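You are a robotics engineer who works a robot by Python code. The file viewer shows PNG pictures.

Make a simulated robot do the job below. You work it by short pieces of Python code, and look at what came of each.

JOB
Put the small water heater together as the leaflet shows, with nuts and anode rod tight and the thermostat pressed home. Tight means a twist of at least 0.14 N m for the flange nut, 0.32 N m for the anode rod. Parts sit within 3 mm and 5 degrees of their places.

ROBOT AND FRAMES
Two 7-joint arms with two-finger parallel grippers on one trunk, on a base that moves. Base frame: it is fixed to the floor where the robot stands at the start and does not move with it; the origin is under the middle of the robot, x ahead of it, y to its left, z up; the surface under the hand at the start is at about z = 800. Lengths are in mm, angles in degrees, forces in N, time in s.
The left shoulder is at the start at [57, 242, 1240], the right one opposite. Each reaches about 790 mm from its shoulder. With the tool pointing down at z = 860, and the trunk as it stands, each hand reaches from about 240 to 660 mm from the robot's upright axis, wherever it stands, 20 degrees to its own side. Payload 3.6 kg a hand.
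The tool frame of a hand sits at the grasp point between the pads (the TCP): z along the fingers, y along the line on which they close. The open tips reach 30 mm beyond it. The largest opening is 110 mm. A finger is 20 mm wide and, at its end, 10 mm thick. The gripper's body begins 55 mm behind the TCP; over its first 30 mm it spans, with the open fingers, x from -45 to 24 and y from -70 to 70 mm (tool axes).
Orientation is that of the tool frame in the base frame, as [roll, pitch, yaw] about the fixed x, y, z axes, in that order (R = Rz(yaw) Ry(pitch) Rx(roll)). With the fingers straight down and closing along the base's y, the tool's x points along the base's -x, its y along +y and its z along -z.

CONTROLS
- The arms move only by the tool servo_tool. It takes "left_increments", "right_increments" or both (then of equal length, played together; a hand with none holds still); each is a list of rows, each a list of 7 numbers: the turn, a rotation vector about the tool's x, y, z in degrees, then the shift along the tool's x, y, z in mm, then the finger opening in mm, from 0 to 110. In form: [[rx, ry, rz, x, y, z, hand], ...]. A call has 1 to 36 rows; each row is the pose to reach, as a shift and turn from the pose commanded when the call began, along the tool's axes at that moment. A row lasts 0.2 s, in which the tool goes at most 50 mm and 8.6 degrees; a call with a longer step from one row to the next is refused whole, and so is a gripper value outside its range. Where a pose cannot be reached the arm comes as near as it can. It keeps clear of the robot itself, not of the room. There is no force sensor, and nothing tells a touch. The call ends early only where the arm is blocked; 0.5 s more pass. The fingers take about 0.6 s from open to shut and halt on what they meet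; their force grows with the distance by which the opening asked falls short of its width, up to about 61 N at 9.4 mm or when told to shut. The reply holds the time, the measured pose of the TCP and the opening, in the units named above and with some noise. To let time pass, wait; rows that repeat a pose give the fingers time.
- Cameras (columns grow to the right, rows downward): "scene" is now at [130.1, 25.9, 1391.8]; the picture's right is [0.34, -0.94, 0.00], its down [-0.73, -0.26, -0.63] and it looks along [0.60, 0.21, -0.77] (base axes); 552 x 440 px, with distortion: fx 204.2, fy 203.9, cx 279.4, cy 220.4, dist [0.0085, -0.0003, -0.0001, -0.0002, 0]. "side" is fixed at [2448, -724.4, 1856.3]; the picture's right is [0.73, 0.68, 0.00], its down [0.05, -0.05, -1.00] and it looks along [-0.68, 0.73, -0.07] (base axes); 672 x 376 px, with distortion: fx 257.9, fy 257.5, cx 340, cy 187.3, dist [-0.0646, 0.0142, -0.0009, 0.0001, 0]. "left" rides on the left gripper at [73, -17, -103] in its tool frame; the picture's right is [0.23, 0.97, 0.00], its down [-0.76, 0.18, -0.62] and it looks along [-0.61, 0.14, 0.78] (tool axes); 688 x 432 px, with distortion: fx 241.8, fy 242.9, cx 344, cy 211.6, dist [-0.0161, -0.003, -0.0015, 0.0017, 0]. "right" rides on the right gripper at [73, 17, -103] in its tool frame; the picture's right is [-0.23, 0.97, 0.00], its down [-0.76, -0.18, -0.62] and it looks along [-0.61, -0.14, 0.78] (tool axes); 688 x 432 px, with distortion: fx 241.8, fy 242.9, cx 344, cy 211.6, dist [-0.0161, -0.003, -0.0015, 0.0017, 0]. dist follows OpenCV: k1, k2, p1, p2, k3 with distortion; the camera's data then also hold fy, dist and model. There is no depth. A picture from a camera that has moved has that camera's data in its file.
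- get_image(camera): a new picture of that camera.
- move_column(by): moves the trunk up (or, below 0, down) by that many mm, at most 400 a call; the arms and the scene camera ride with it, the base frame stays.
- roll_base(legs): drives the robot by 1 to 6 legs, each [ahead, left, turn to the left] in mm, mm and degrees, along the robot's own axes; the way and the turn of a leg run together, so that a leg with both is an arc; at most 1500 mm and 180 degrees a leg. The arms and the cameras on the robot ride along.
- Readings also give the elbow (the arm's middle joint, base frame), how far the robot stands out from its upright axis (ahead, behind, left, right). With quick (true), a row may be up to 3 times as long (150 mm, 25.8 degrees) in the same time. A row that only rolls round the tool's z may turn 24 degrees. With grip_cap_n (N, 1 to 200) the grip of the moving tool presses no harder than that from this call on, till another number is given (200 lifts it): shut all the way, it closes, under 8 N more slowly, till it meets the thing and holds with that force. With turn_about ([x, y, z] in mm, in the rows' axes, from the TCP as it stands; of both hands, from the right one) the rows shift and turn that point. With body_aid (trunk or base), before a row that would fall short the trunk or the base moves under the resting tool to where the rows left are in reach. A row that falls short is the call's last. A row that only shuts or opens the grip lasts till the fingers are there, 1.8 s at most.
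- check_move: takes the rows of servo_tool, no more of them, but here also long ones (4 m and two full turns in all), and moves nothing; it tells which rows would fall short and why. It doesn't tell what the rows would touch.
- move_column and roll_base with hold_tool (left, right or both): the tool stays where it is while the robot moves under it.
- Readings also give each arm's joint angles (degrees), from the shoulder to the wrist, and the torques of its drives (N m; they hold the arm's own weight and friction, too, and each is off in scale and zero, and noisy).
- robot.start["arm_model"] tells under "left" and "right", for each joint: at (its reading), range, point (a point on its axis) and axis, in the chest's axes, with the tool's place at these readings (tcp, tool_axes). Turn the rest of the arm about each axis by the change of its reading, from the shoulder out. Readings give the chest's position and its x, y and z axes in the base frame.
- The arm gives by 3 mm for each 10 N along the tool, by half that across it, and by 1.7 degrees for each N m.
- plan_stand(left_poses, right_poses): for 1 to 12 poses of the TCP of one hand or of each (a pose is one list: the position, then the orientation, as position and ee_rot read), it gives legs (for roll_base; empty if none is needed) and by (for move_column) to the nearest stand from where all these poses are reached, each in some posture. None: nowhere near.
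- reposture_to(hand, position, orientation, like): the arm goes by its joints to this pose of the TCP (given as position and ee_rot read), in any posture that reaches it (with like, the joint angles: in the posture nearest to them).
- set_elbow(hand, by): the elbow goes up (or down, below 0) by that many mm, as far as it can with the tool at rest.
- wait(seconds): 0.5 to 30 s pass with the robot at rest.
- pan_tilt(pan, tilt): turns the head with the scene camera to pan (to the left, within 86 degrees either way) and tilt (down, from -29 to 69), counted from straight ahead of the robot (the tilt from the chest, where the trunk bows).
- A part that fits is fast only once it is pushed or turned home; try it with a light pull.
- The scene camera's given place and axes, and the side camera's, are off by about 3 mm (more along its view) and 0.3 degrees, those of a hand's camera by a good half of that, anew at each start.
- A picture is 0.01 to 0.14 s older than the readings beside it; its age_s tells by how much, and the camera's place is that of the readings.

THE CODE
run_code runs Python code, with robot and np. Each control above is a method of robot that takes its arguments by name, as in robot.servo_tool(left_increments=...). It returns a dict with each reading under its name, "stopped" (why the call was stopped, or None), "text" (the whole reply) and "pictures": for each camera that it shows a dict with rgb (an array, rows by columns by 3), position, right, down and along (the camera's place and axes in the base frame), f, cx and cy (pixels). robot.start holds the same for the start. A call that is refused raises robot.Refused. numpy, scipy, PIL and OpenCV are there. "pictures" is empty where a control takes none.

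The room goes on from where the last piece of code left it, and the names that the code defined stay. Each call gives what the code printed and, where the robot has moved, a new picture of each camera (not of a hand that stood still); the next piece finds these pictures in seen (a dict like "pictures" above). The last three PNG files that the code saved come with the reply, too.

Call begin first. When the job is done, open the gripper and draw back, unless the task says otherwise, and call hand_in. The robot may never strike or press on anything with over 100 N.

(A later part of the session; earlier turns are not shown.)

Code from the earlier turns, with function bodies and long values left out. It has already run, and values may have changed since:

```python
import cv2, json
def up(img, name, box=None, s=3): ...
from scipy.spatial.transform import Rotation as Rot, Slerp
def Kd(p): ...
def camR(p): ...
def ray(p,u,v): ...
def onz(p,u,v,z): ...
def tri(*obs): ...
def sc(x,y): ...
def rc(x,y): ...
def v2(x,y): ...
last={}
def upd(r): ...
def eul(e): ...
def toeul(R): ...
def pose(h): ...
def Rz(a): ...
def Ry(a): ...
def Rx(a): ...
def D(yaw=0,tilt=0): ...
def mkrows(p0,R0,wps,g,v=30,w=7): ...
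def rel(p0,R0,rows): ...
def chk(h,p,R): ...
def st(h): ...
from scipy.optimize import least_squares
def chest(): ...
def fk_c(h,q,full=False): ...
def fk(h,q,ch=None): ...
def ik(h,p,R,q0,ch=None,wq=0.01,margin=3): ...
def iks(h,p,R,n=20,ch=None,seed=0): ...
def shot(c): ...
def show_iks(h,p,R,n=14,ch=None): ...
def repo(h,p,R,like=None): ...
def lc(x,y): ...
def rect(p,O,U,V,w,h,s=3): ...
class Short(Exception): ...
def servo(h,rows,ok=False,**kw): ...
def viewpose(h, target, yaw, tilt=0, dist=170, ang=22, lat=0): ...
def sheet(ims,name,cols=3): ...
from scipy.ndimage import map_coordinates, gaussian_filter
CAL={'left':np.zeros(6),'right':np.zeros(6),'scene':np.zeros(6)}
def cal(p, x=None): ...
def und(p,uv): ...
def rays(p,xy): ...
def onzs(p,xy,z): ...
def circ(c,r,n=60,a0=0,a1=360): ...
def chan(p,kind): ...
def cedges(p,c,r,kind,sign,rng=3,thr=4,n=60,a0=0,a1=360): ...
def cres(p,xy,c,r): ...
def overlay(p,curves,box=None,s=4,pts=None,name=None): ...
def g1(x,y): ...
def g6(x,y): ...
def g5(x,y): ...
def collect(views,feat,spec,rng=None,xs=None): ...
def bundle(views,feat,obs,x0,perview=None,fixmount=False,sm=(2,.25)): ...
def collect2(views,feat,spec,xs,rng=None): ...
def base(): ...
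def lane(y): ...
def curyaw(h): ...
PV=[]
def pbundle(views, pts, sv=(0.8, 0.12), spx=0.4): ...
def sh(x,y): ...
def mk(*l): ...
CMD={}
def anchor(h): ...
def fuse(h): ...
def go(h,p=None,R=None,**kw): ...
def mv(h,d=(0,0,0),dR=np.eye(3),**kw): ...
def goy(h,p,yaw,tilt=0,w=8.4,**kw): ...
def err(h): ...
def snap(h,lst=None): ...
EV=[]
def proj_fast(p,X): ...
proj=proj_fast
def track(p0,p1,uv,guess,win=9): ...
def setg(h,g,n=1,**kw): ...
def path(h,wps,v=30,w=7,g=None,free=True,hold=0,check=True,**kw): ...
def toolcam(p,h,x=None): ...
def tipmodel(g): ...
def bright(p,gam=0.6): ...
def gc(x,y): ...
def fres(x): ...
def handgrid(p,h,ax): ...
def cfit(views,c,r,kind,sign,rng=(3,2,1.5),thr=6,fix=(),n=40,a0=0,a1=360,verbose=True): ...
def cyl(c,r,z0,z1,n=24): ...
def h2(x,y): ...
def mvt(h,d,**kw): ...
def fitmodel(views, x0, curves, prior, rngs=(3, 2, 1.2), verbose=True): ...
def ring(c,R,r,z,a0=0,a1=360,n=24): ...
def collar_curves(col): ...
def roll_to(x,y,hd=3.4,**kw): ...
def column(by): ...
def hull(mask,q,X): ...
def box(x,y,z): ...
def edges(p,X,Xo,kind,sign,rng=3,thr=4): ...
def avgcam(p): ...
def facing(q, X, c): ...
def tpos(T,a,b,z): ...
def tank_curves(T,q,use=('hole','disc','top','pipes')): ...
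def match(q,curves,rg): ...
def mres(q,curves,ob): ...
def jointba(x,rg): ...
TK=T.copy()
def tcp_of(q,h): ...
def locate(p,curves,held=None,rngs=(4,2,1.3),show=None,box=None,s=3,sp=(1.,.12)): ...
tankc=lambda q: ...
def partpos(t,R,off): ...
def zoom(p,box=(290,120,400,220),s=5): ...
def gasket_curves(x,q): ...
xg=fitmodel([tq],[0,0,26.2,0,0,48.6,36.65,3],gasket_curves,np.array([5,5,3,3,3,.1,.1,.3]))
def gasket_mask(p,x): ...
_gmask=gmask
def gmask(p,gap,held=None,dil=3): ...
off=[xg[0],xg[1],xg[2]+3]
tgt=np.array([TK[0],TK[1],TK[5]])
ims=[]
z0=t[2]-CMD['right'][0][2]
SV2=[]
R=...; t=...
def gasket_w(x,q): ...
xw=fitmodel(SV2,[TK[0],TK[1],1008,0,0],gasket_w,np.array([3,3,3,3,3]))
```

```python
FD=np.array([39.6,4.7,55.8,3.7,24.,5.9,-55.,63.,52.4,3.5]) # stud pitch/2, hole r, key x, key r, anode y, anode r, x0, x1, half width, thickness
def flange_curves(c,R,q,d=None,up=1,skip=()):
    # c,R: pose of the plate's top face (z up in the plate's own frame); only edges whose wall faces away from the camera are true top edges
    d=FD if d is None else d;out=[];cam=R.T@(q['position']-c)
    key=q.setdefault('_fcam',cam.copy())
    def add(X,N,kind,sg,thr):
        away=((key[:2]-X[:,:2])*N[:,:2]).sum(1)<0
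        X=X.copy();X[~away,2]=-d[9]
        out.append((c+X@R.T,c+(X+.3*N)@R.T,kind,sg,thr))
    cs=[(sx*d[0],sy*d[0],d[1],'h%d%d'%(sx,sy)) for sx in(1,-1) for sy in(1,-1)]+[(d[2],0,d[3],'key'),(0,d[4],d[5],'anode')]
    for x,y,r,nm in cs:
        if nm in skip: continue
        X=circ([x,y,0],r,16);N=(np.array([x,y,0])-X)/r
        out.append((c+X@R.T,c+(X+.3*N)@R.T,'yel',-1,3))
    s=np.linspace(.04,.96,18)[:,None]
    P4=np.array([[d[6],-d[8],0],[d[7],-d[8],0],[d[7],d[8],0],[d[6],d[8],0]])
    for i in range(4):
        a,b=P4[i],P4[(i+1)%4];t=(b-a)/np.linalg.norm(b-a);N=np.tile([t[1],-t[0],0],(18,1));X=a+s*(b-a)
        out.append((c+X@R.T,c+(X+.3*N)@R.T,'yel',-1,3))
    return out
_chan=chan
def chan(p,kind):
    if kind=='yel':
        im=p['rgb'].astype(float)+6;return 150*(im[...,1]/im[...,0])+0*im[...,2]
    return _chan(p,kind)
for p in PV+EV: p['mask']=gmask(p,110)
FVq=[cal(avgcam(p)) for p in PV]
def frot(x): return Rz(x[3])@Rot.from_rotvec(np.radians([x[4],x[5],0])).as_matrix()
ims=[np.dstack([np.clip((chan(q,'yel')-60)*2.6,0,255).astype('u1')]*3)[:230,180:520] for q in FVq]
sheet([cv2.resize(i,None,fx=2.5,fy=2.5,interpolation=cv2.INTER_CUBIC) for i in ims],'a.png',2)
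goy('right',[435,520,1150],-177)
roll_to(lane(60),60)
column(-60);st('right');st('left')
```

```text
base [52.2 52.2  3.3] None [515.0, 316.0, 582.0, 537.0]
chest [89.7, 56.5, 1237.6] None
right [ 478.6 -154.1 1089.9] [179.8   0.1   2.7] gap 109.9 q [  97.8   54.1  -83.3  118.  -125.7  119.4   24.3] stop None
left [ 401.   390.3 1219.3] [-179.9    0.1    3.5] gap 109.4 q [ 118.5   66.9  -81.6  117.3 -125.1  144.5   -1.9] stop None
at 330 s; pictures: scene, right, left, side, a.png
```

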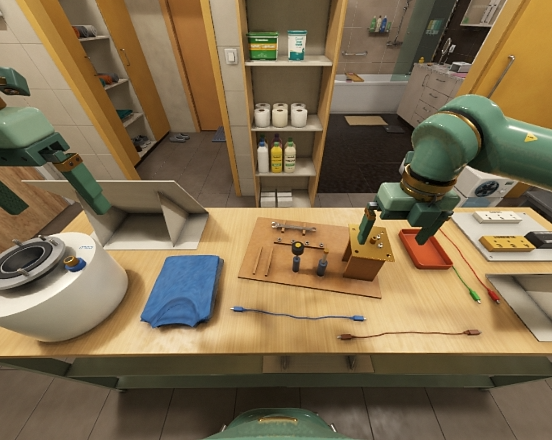

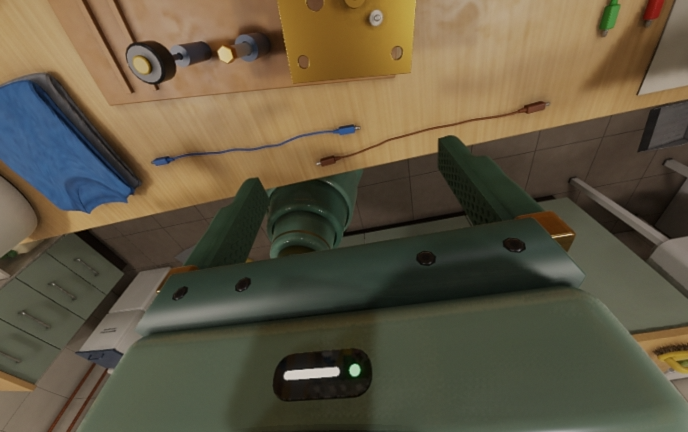

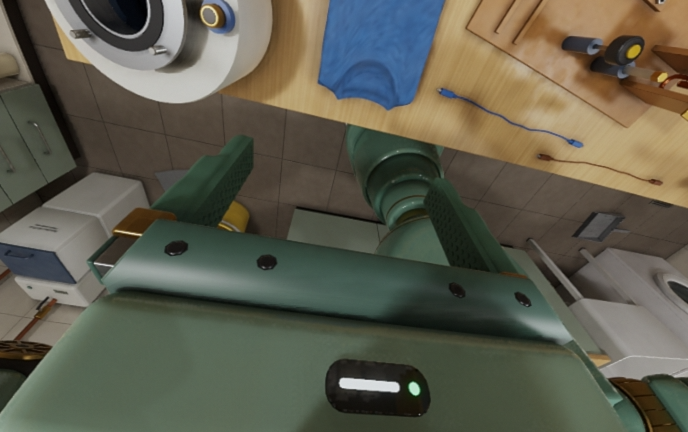

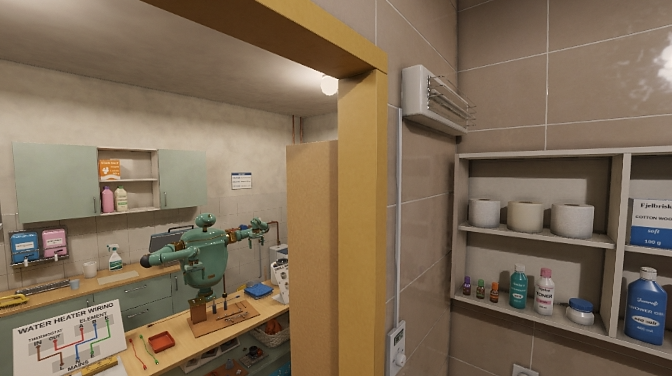

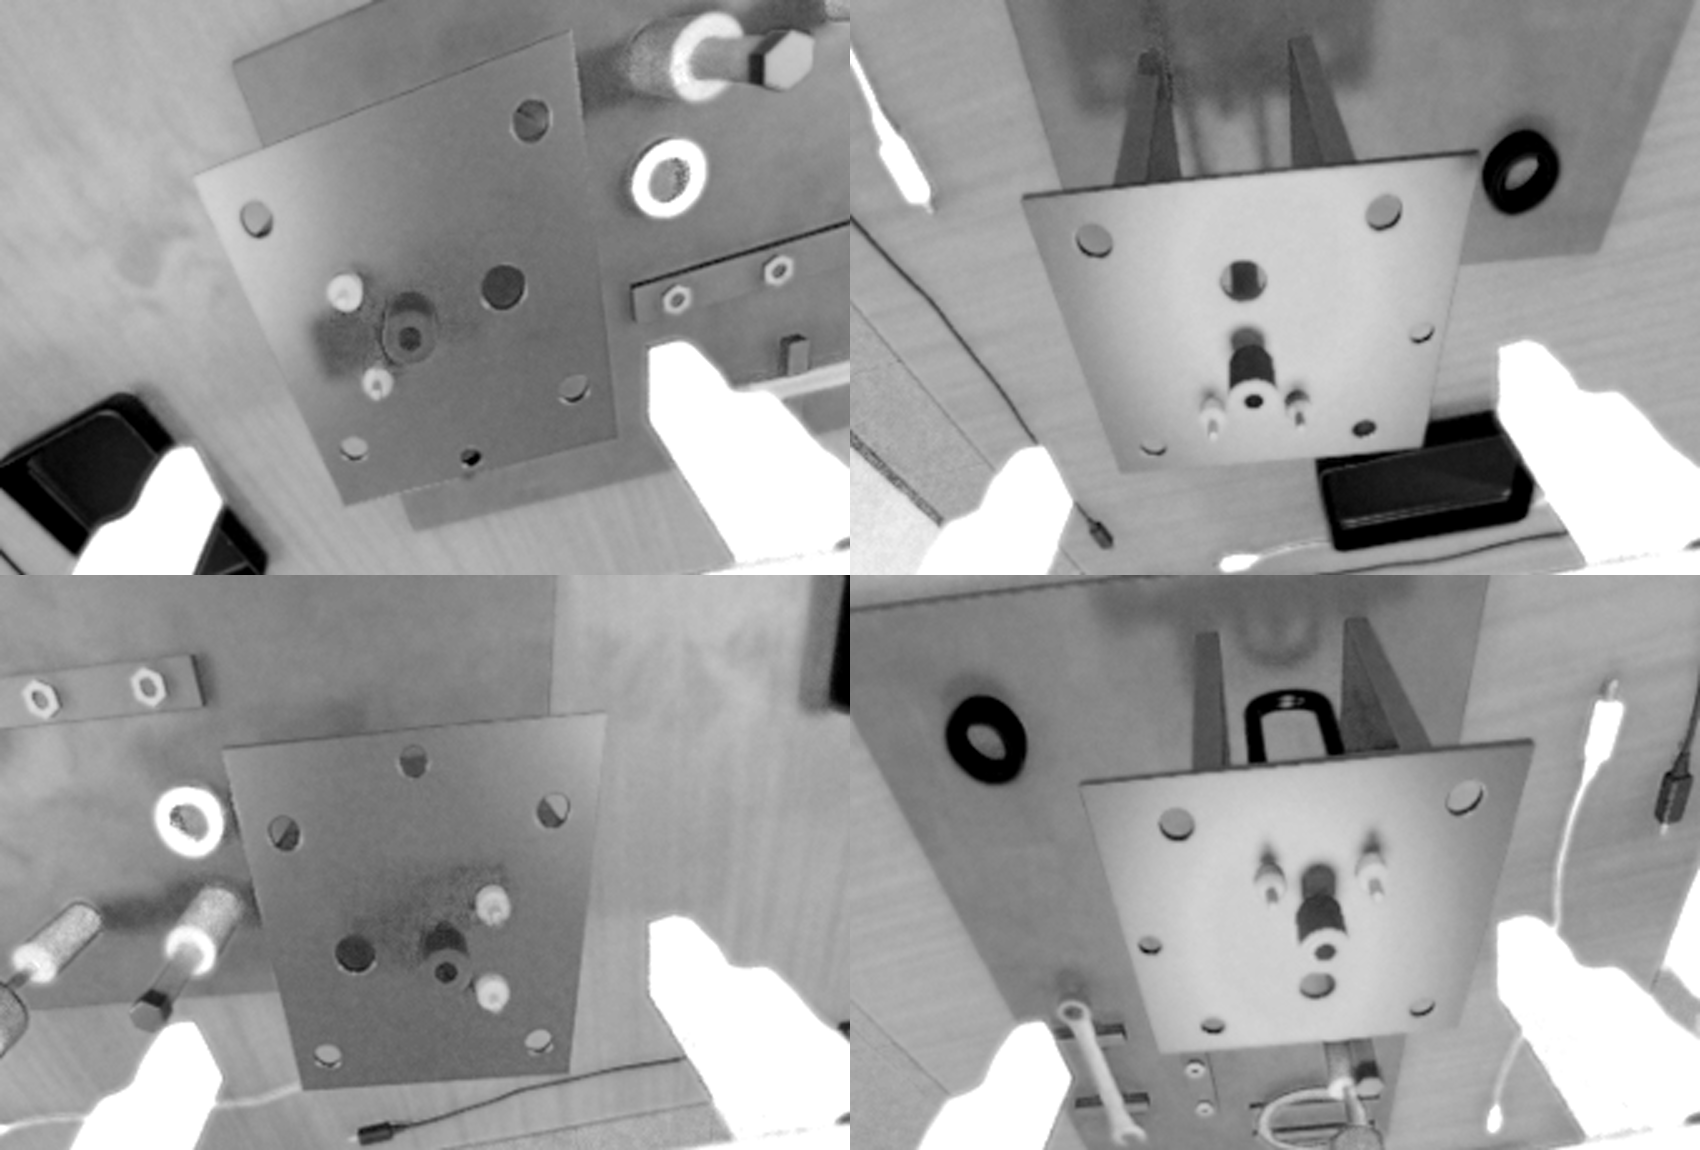

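```python
def _edges(p,X,Xo,kind,sign,rng=3,thr=4):
    uv=np.atleast_2d(proj(p,X));uo=np.atleast_2d(proj(p,Xo));n=uo-uv;n/=np.linalg.norm(n,axis=1)[:,None]
    s=np.arange(-rng-.5,rng+.51,.1);pts=uv[:,None]+n[:,None]*s[None,:,None]
    H,W=p['rgb'].shape[:2]
    cache=p.setdefault('_sp',{}) 
    def samp(k):
        kk=(id(p['rgb']),k)
        if kk not in cache:
            from scipy.ndimage import spline_filter
            cache[kk]=spline_filter(p['rgb'][...,k].astype(float) if isinstance(k,int) else chan(p,k),3,mode='nearest')
        return map_coordinates(cache[kk],[pts[...,1],pts[...,0]],order=3,mode='nearest',prefilter=False)
    if kind=='rgb':
        g=np.sqrt(sum((v[:,10:]-v[:,:-10])**2 for v in map(samp,(0,1,2)))/3)
    else:
        v=samp(kind);g=v[:,10:]-v[:,:-10];g=np.abs(g) if sign==0 else g*sign
    k=g.argmax(1);gm=g.max(1);ss=s[5:-5][k]
    ok=(gm>thr)&(k>0)&(k<g.shape[1]-1)&(uv[:,0]>3)&(uv[:,0]<W-4)&(uv[:,1]>3)&(uv[:,1]<H-4)
    return (uv+n*ss[:,None])[ok],ok
def flange_curves(c,R,q,d=None,skip=()):
    d=FD if d is None else d;out=[]
    cam=q.setdefault('_fcam',R.T@(q['position']-c))
    def add(X,N,X0):
        k=((cam[:2]-X0[:,:2])*N[:,:2]).sum(1)<0.12*abs(cam[2])   # wall faces away from the camera, or is seen edge-on
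        out.append((c+X[k]@R.T,c+(X[k]+.3*N[k])@R.T,'rgb',0,4))
    def items(d):
        it=[]
        cs=[(sx*d[0],sy*d[0],d[1],'h%d%d'%(sx,sy)) for sx in(1,-1) for sy in(1,-1)]+[(d[2],0,d[3],'key'),(0,d[4],d[5],'anode')]
        for x,y,r,nm in cs:
            if nm in skip: continue
            X=circ([x,y,0],r,20);it.append((X,(np.array([x,y,0])-X)/r))
        s=np.linspace(.04,.96,24)[:,None]
        P4=np.array([[d[6],-d[8],0],[d[7],-d[8],0],[d[7],d[8],0],[d[6],d[8],0]])
        for i in range(4):
            a,b=P4[i],P4[(i+1)%4];t=(b-a)/np.linalg.norm(b-a);it.append((a+s*(b-a),np.tile([t[1],-t[0],0],(24,1))))
        return it
    for (X,N),(X0,N0) in zip(items(d),items(FD0)):
        k=((cam[:2]-X0[:,:2])*N0[:,:2]).sum(1)<0.08*abs(cam[2])
        out.append((c+X[k]@R.T,c+(X[k]+.3*N[k])@R.T,'rgb',0,4))
    return out
FD0=FD.copy()
FV=[]
goy('right',[567.5,-170.3,1040],-185.8);p=snap('right',FV)
goy('right',[567.5,-170.3,1005],-185.8,v=10);p=snap('right',FV)
for p in FV: p['mask']=gmask(p,110)
FVq=[avgcam(p) for p in PV+FV]
nv=len(FVq)
# joint fit: pose (4), sizes (9), per-view offsets
def fun_(x): return np.r_[x[:3]],Rz(x[3]),np.r_[39.6,x[4:12],3.5],x[12:].reshape(-1,6)
x=np.r_[567.5,-170.3,951,-5.8,FD[1:9],np.zeros(6*nv)]
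for q in FVq: flange_curves(x[:3],Rz(x[3]),q)
for rg in(3,2,1.2):
    c,Rf,d,pv=fun_(x);obs=[match(q,flange_curves(c,Rf,q,d),rg) for q in [cal(p,CAL['right']+pv[i]) for i,p in enumerate(FVq)]]
    def f(x):
        c,Rf,d,pv=fun_(x);out=[]
        for i,p in enumerate(FVq):
            q=cal(p,CAL['right']+pv[i]);r=mres(q,flange_curves(c,Rf,q,d),obs[i])/.4
            out.append(np.r_[np.sign(r)*np.sqrt(np.log1p(r*r))*.6,pv[i,:3]/.5,pv[i,3:]/.12])
        return np.concatenate(out)
    s=least_squares(f,x,max_nfev=15);x=s.x;print(x[:12],s.cost)
FPOS,Rf,FD,pv=fun_(x);FYAW=x[3]
sheet([overlay(bright(q),[c[0] for c in flange_curves(FPOS,Rf,q) if len(c[0])],(230,20,460,230),4) for q in [cal(FVq[i],CAL['right']+pv[i]) for i in(3,5)]],'a.png',2)
```

```text
[ 567.51 -170.21  954.57   -5.93    4.82   55.09    3.73   23.76    6.73  -55.17   62.59   52.42] 109.82962843248026
[ 567.47 -170.1   954.49   -5.93    4.96   55.01    3.89   23.71    6.84  -55.16   62.61   52.25] 82.15335674537702
[ 567.46 -170.12  954.52   -5.94    4.97   54.97    3.89   23.7     6.87  -55.13   62.56   52.24] 66.1621126510558
at 334 s; pictures: scene, right, side, a.png
```

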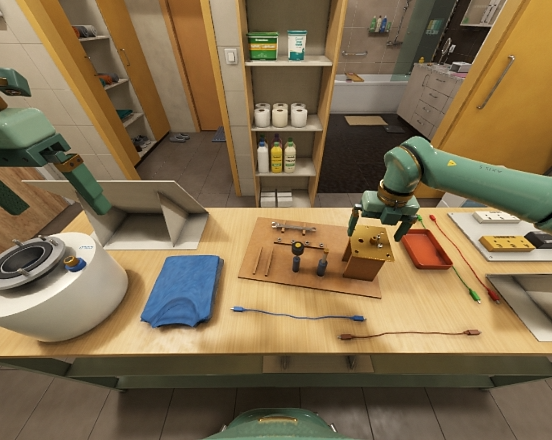

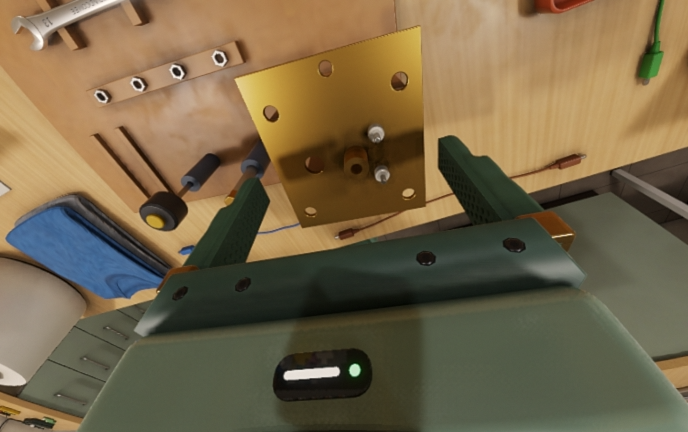

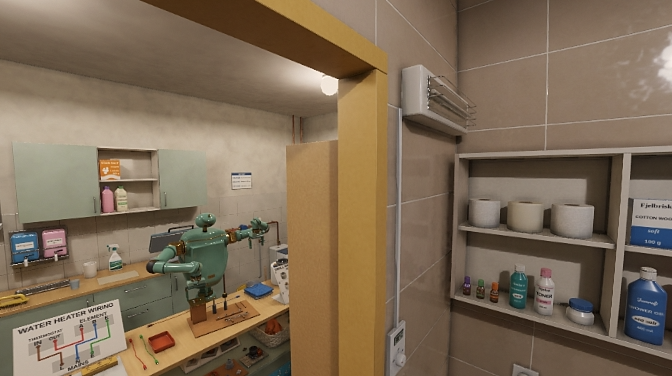

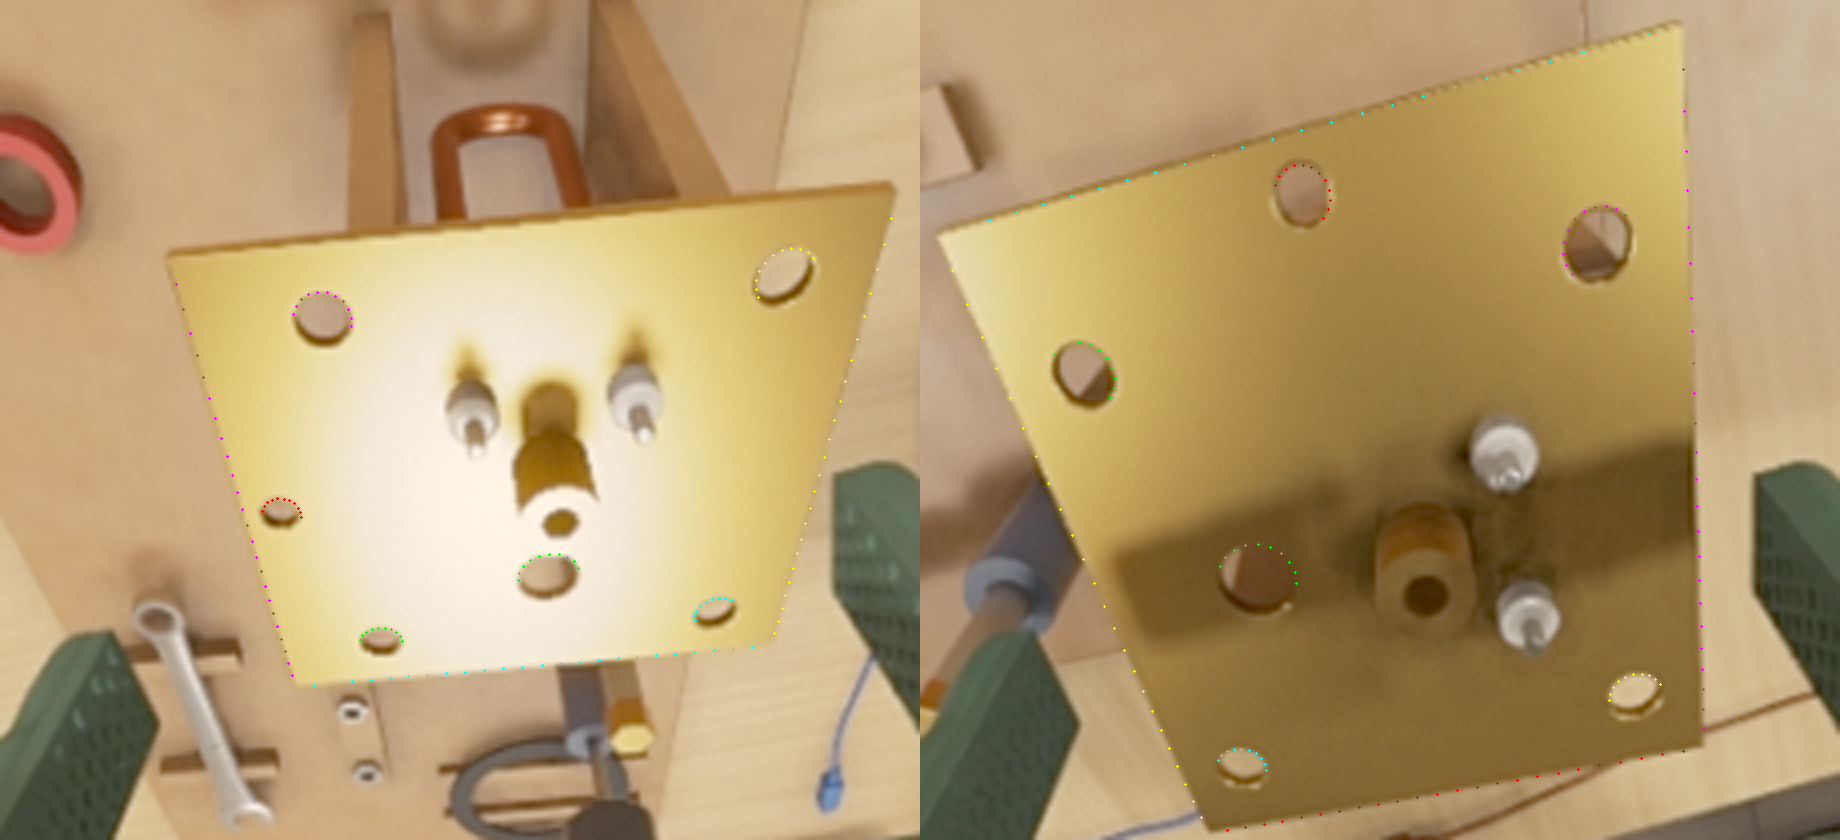

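```python
FD=FD*1.004;FD0=FD.copy();print(FD)
FLIP=np.diag([1.,-1,-1])   # plate frame in the tool frame when the tool's x points along the plate's +x
def plate_pose(x): return x[:3],Rot.from_rotvec(np.radians(x[3:6])).as_matrix()@FLIP
def plate_fit(p,x0,prior,gap,rngs=(3,2,1.2)):
    tq=toolcam(p,'right');tq['mask']=_gmask(p,gap);tq.pop('_fcam',None)
    cv=lambda x,q:flange_curves(*plate_pose(x),q)
    return fitmodel([tq],x0,cv,np.array(prior),rngs),tq,cv
xp,tq,cv=plate_fit(FV[-1],[0,0,51,0,0,0],[3,3,3,.2,.2,1],110)
mvt('right',(xp[0]+1,xp[1],xp[2]-35),v=5,free=False)
p=snap('right');xp,tq,cv=plate_fit(p,[-1,0,35,0,0,0],[3,3,3,.2,.2,1],110)
mvt('right',(0,xp[1]*.8,xp[2]-25),v=3,free=False)
p=snap('right');xp,tq,cv=plate_fit(p,[-1,0,25,0,0,0],[3,3,3,.2,.2,1],110);st('right');print(CMD['right'][0])
overlay(bright(tq),[c[0] for c in cv(xp,tq) if len(c[0])],(210,20,490,260),5,name='a.png')
```

```text
[ 39.76   4.99  55.19   3.91  23.8    6.9  -55.35  62.81  52.45   3.51]
fit [-0.12  0.34 50.59 -0.11 -0.07  0.08] n 146 med 0.16
fit [-0.42  0.39 35.42 -0.07 -0.23  0.15] n 118 med 0.14
fit [ 0.18 -0.53 25.13 -0.01 -0.12  0.14] n 91 med 0.12
right [ 567.8 -171.1  979.3] [-179.9   -0.1   -5.9] gap 109.9 q [  84.8   46.8  -86.    95.  -130.9  104.3   24.4] stop None
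[ 568.56 -171.15  978.32]
at 337 s; pictures: scene, right, side, a.png
```

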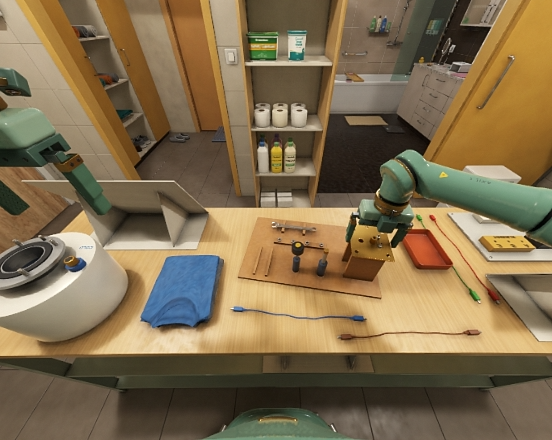

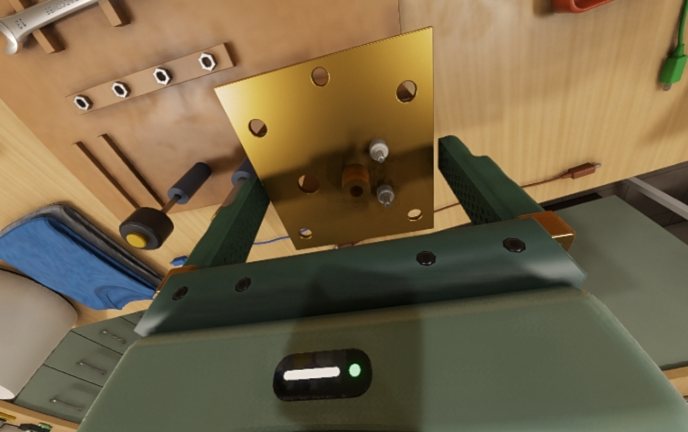

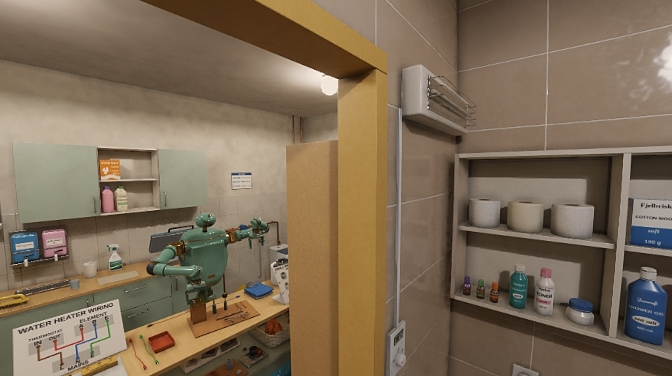

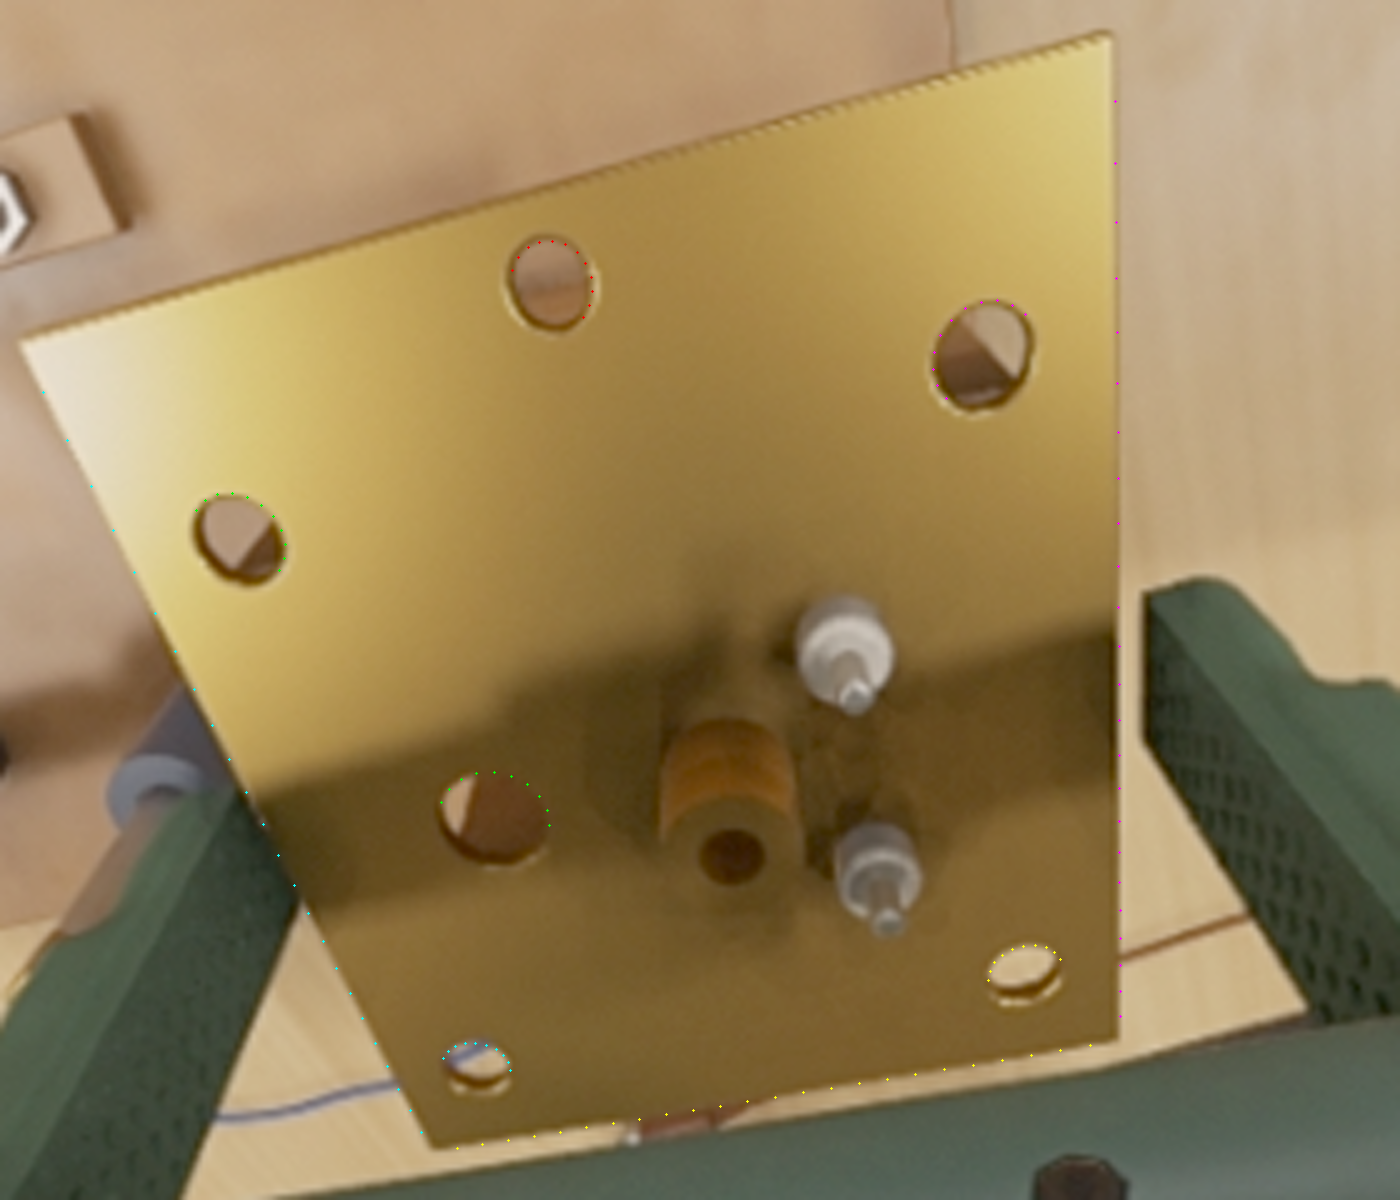

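```python
mvt('right',(0,0,.4),v=3,free=False)
setg('right',0,3,grip_cap_n=52);st('right');print(last['right_joint torques'])
mv('right',(0,0,12),v=3,free=False);st('right');print(last['right_joint torques'])
p=snap('right');xp,tq,cv=plate_fit(p,[0,0,25,0,0,0],[3,3,3,2,2,1],104)
overlay(bright(tq),[c[0] for c in cv(xp,tq) if len(c[0])],(210,20,490,260),4,name='a.png')
```

```text
right [ 569.  -170.6  979.8] [-179.9    0.    -5.9] gap 105.6 q [  84.8   46.9  -86.    94.8 -130.7  104.3   24.2] stop None
[14.57, 0.6, 6.75, 0.64, -0.01, 0.33, -0.09]
right [ 569.  -171.   988.2] [-179.9    0.    -5.9] gap 105.6 q [  86.2   47.   -86.    95.2 -130.4  105.7   23.8] stop None
[16.56, 0.29, 9.5, 1.02, 0.02, -0.07, -0.08]
fit [-0.71  0.08 25.24 -0.07 -0.16  0.04] n 82 med 0.11
at 340 s; pictures: scene, right, side, a.png
```

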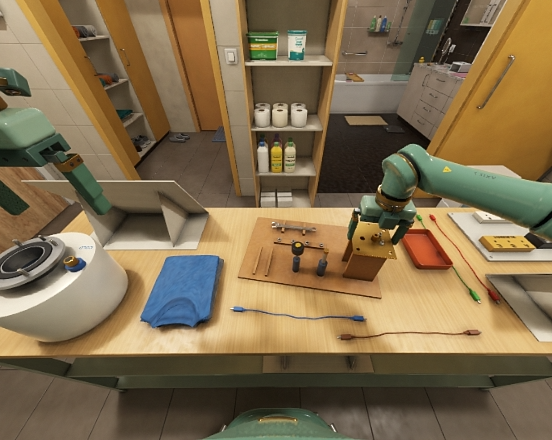

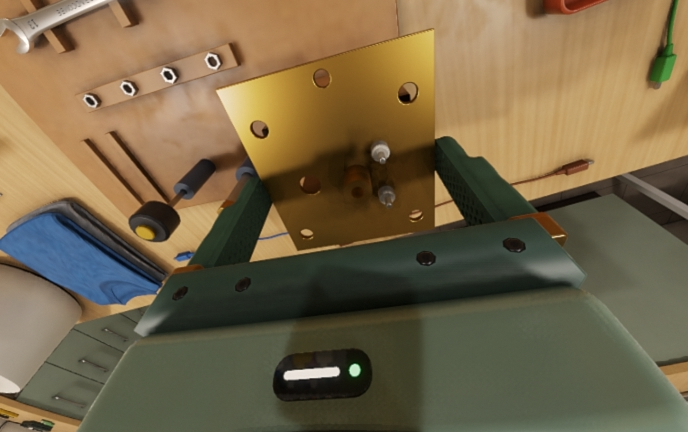

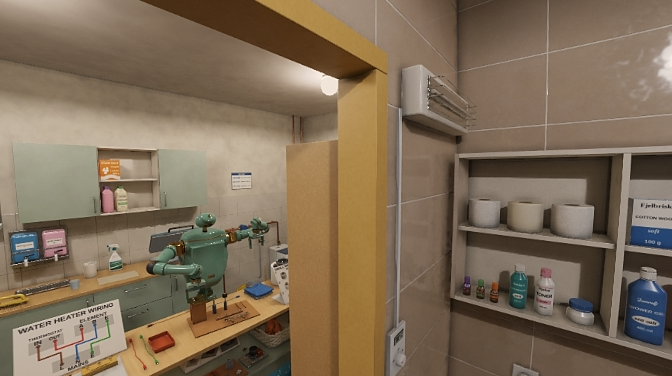

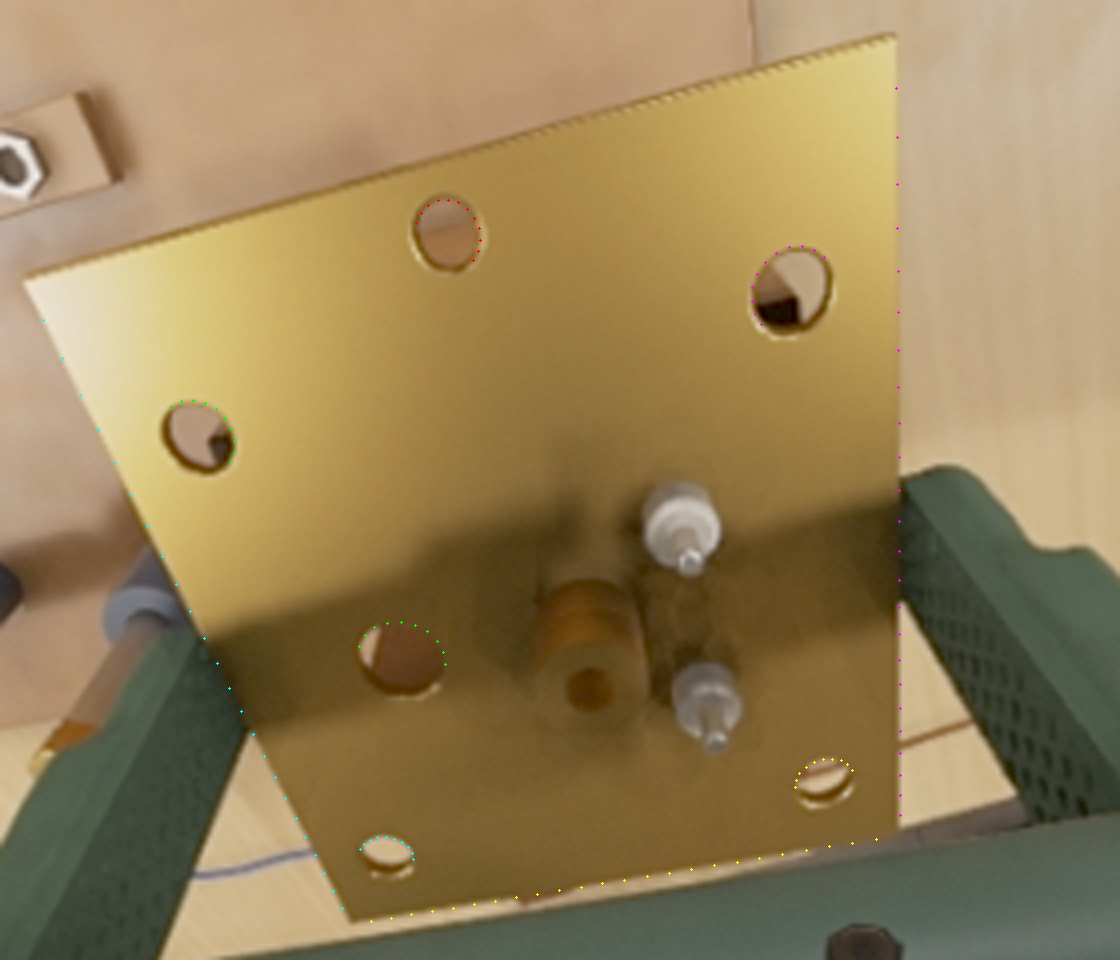

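```python
mv('right',(0,0,165),v=12,free=False);st('right')
p=snap('right');xp,tq,cv=plate_fit(p,xp,[1,1,1,1,1,1],104)
s_=snap('scene');t,R=pose('right');u=proj(s_,t-[0,0,80]).astype(int)
c0=t+R@xp[:3]
overlay(s_,[c0+np.c_[np.zeros(15),np.zeros(15),-np.arange(15)*10.]],(u[0]-70,u[1]-60,u[0]+70,u[1]+60),8,name='a.png')
```

```text
right [ 567.2 -171.9 1153.5] [-179.9    0.    -5.7] gap 105.6 q [ 108.2   45.9  -87.2   92.7 -125.2  125.8   12.5] stop None
fit [-0.93  0.02 25.17 -0.12  0.06  0.17] n 88 med 0.18
at 344 s; pictures: scene, right, side, a.png
```

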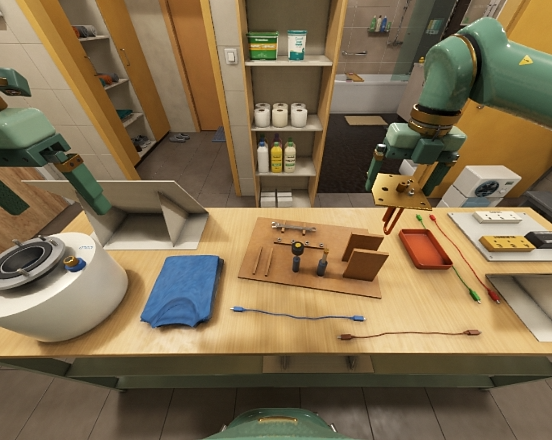

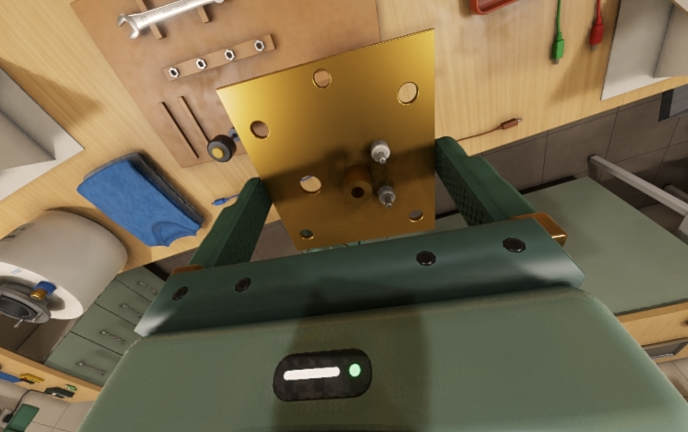

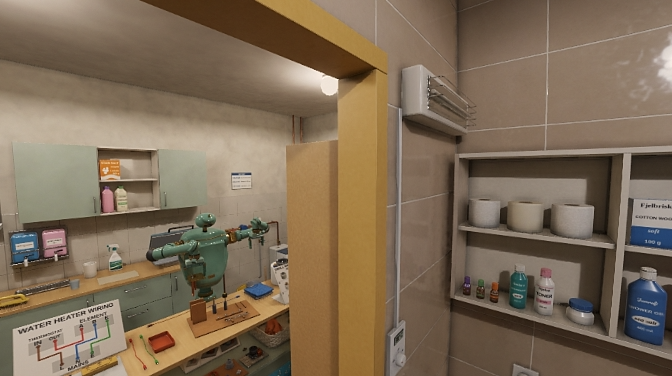

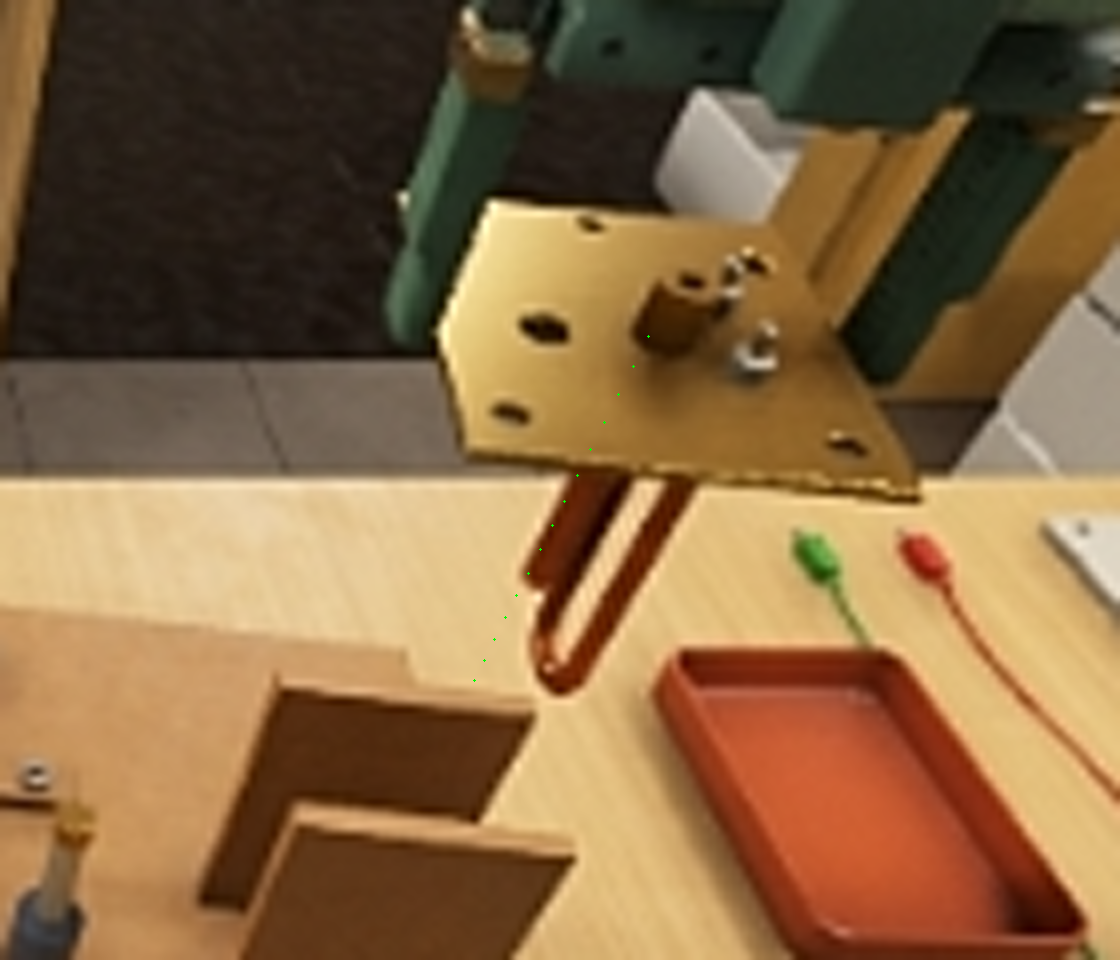

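```python
go('right',[490,-150,1155],D(-176),v=20,w=4,free=False)
column(100);st('right');st('left')
roll_to(lane(720)-8,720);st('right')
p=snap('right');xp,tq,cv=plate_fit(p,xp,[1,1,1,1,1,1],104)
ROBS=Rz(4.3)@np.array([[0,-1,0],[0,0,-1],[1,0,0.]]);print(ROBS,np.linalg.det(ROBS))
POBS=np.array([400,805,1005.])
show_iks('left',POBS,ROBS,16)
```

```text
chest [69.3, 55.8, 1335.5] None
right [ 489.2 -151.3 1253.7] [-179.8    0.     4. ] gap 105.6 q [ 106.9   49.2  -88.   107.3 -119.8  123.1   15.9] stop None
left [ 401.3  390.9 1318.2] [-179.9    0.2    3.5] gap 109.4 q [ 115.9   64.6  -84.7  113.1 -125.   141.9   -2.6] stop None
base [  4.4 726.4   3.5] None [527.0, 317.0, 579.0, 523.0]
right [ 444.   526.6 1254.8] [-179.7    0.     4.3] gap 105.6 q [ 107.    49.1  -88.   107.2 -119.8  123.1   15.8] stop None
fit [-0.73  0.01 25.2  -0.28 -0.14  0.12] n 90 med 0.18
[[ 0.   -1.    0.07]
 [ 0.   -0.07 -1.  ]
 [ 1.    0.    0.  ]] 1.0000000000000002
   [  21.89   29.21  -42.09   83.28  -67.9    67.73 -119.56] elbow [ 131.33 1113.6  1075.13] margin 52
   [  17.62   24.22  -32.61   83.28  -79.53   74.44 -117.25] elbow [ 118.3  1091.19 1059.38] margin 47
   [  32.73   36.34  -61.96   83.28  -44.59   58.18 -128.53] elbow [ 161.67 1144.56 1110.32] margin 43
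   [  14.29   18.38  -23.45   83.29  -91.28   82.36 -116.58] elbow [ 107.72 1064.21 1045.99] margin 41
   [  13.04   15.3   -19.1    83.29  -97.06   86.61 -116.88] elbow [ 103.73 1049.64 1040.64] margin 38
   [  49.21   39.79  -88.42   83.27  -15.21   53.66 -146.  ] elbow [ 203.54 1160.34 1157.02] margin 26
   [  10.46   -0.58    0.79   83.29 -125.96  109.48 -124.27] elbow [  97.96  973.23 1029.06] margin 22
   [  72.47   33.87 -126.32   83.25 -124.58  -61.96   38.71] elbow [ 266.26 1141.31 1223.99] margin 21
   [ 21.69  29.   -41.68  83.27 148.87 -67.99  97.85] elbow [ 130.77 1112.7  1074.42] margin 15
   [  52.68   39.73  -93.84   83.26 -161.    -53.77   58.44] elbow [ 212.27 1160.65 1166.51] margin 3
at 353 s; pictures: scene, right, left, side
```

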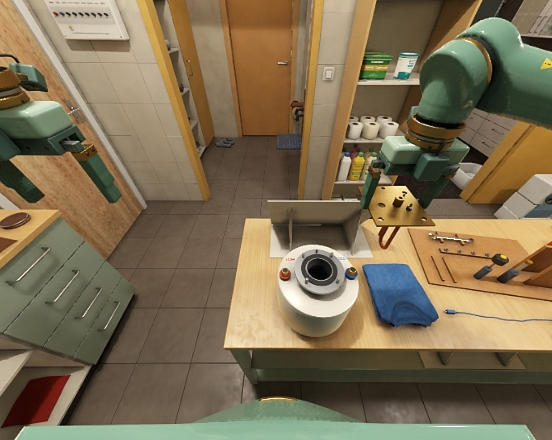

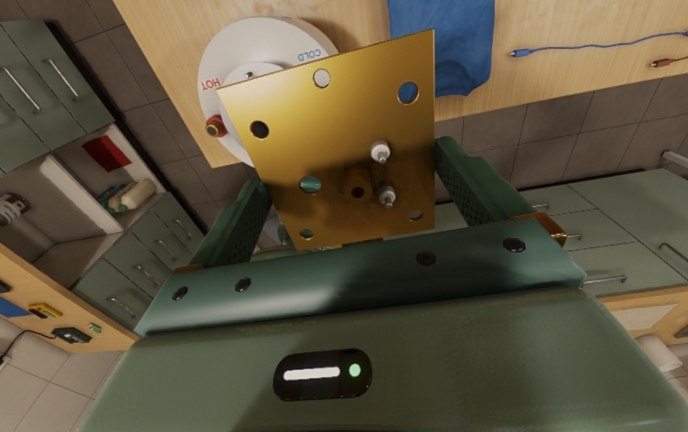

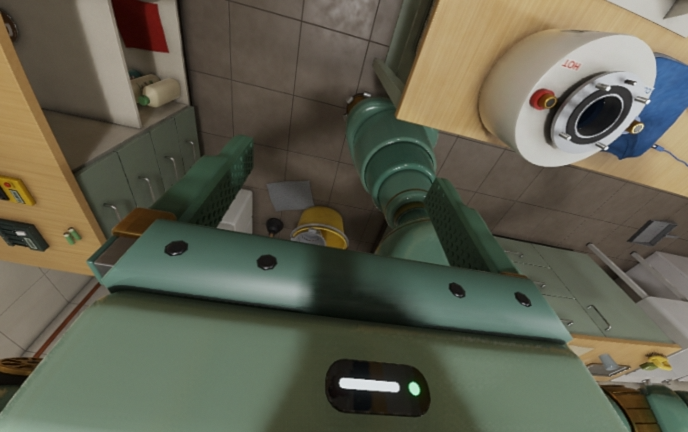

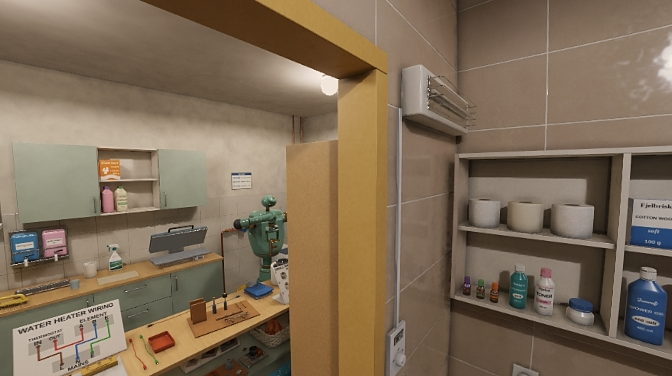

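```python
qs=iks('left',[390,930,1150],ROBS,10);q_=min(qs,key=lambda q:abs(q[2]+65)+abs(q[4]+45));print(q_)
repo('left',[390,930,1150],ROBS,like=q_);anchor('left')
go('left',[398,830,1060],ROBS,v=20)
go('left',[400,812,1010],ROBS,v=12);st('left')
RF=D(-175.7)
go('right',[TK[0]+.7,TK[1],1240],RF,v=15,free=False)
go('right',[TK[0]+.7,TK[1],1205],RF,v=10,free=False);st('right');print(err('right'))
pl=snap('left');ql,_,_=locate(pl,tankc,show='a.png',box=(220,0,470,160),s=6)
```

```text
[  60.55   66.    -83.8   102.58  -19.47   61.96 -131.6 ]
code71:3: UserWarning: Gimbal lock detected. Setting third angle to zero since it is not possible to uniquely determine all angles.
  repo('left',[390,930,1150],ROBS,like=q_);anchor('left')
left [ 390.6  930.8 1151. ] [-34.5 -90.  128.8] gap 109.4 q [  55.6   65.7  -77.8  102.4  -22.6   62.3 -129.4] stop None
left [ 399.5  810.5 1011. ] [-18.8 -89.9 113. ] gap 109.4 q [  44.7   40.7  -80.8   84.5  -23.3   54.1 -140.2] stop None
right [ 428.1  641.7 1203.8] [179.8   0.    4.3] gap 105.6 q [  98.4   31.8  -86.1  106.6 -122.9  117.4   35.1] stop None
(array([-0.81, -1.04, -1.2 ]), array([-0.2 , -0.01, -0.  ]))
located [ 399.4   810.49 1009.69] rot [ 0.01  0.01 -0.02] minus cmd [-0.43 -1.01 -0.65] n 134 med 0.29
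at 363 s; pictures: scene, right, left, side, a.png
```

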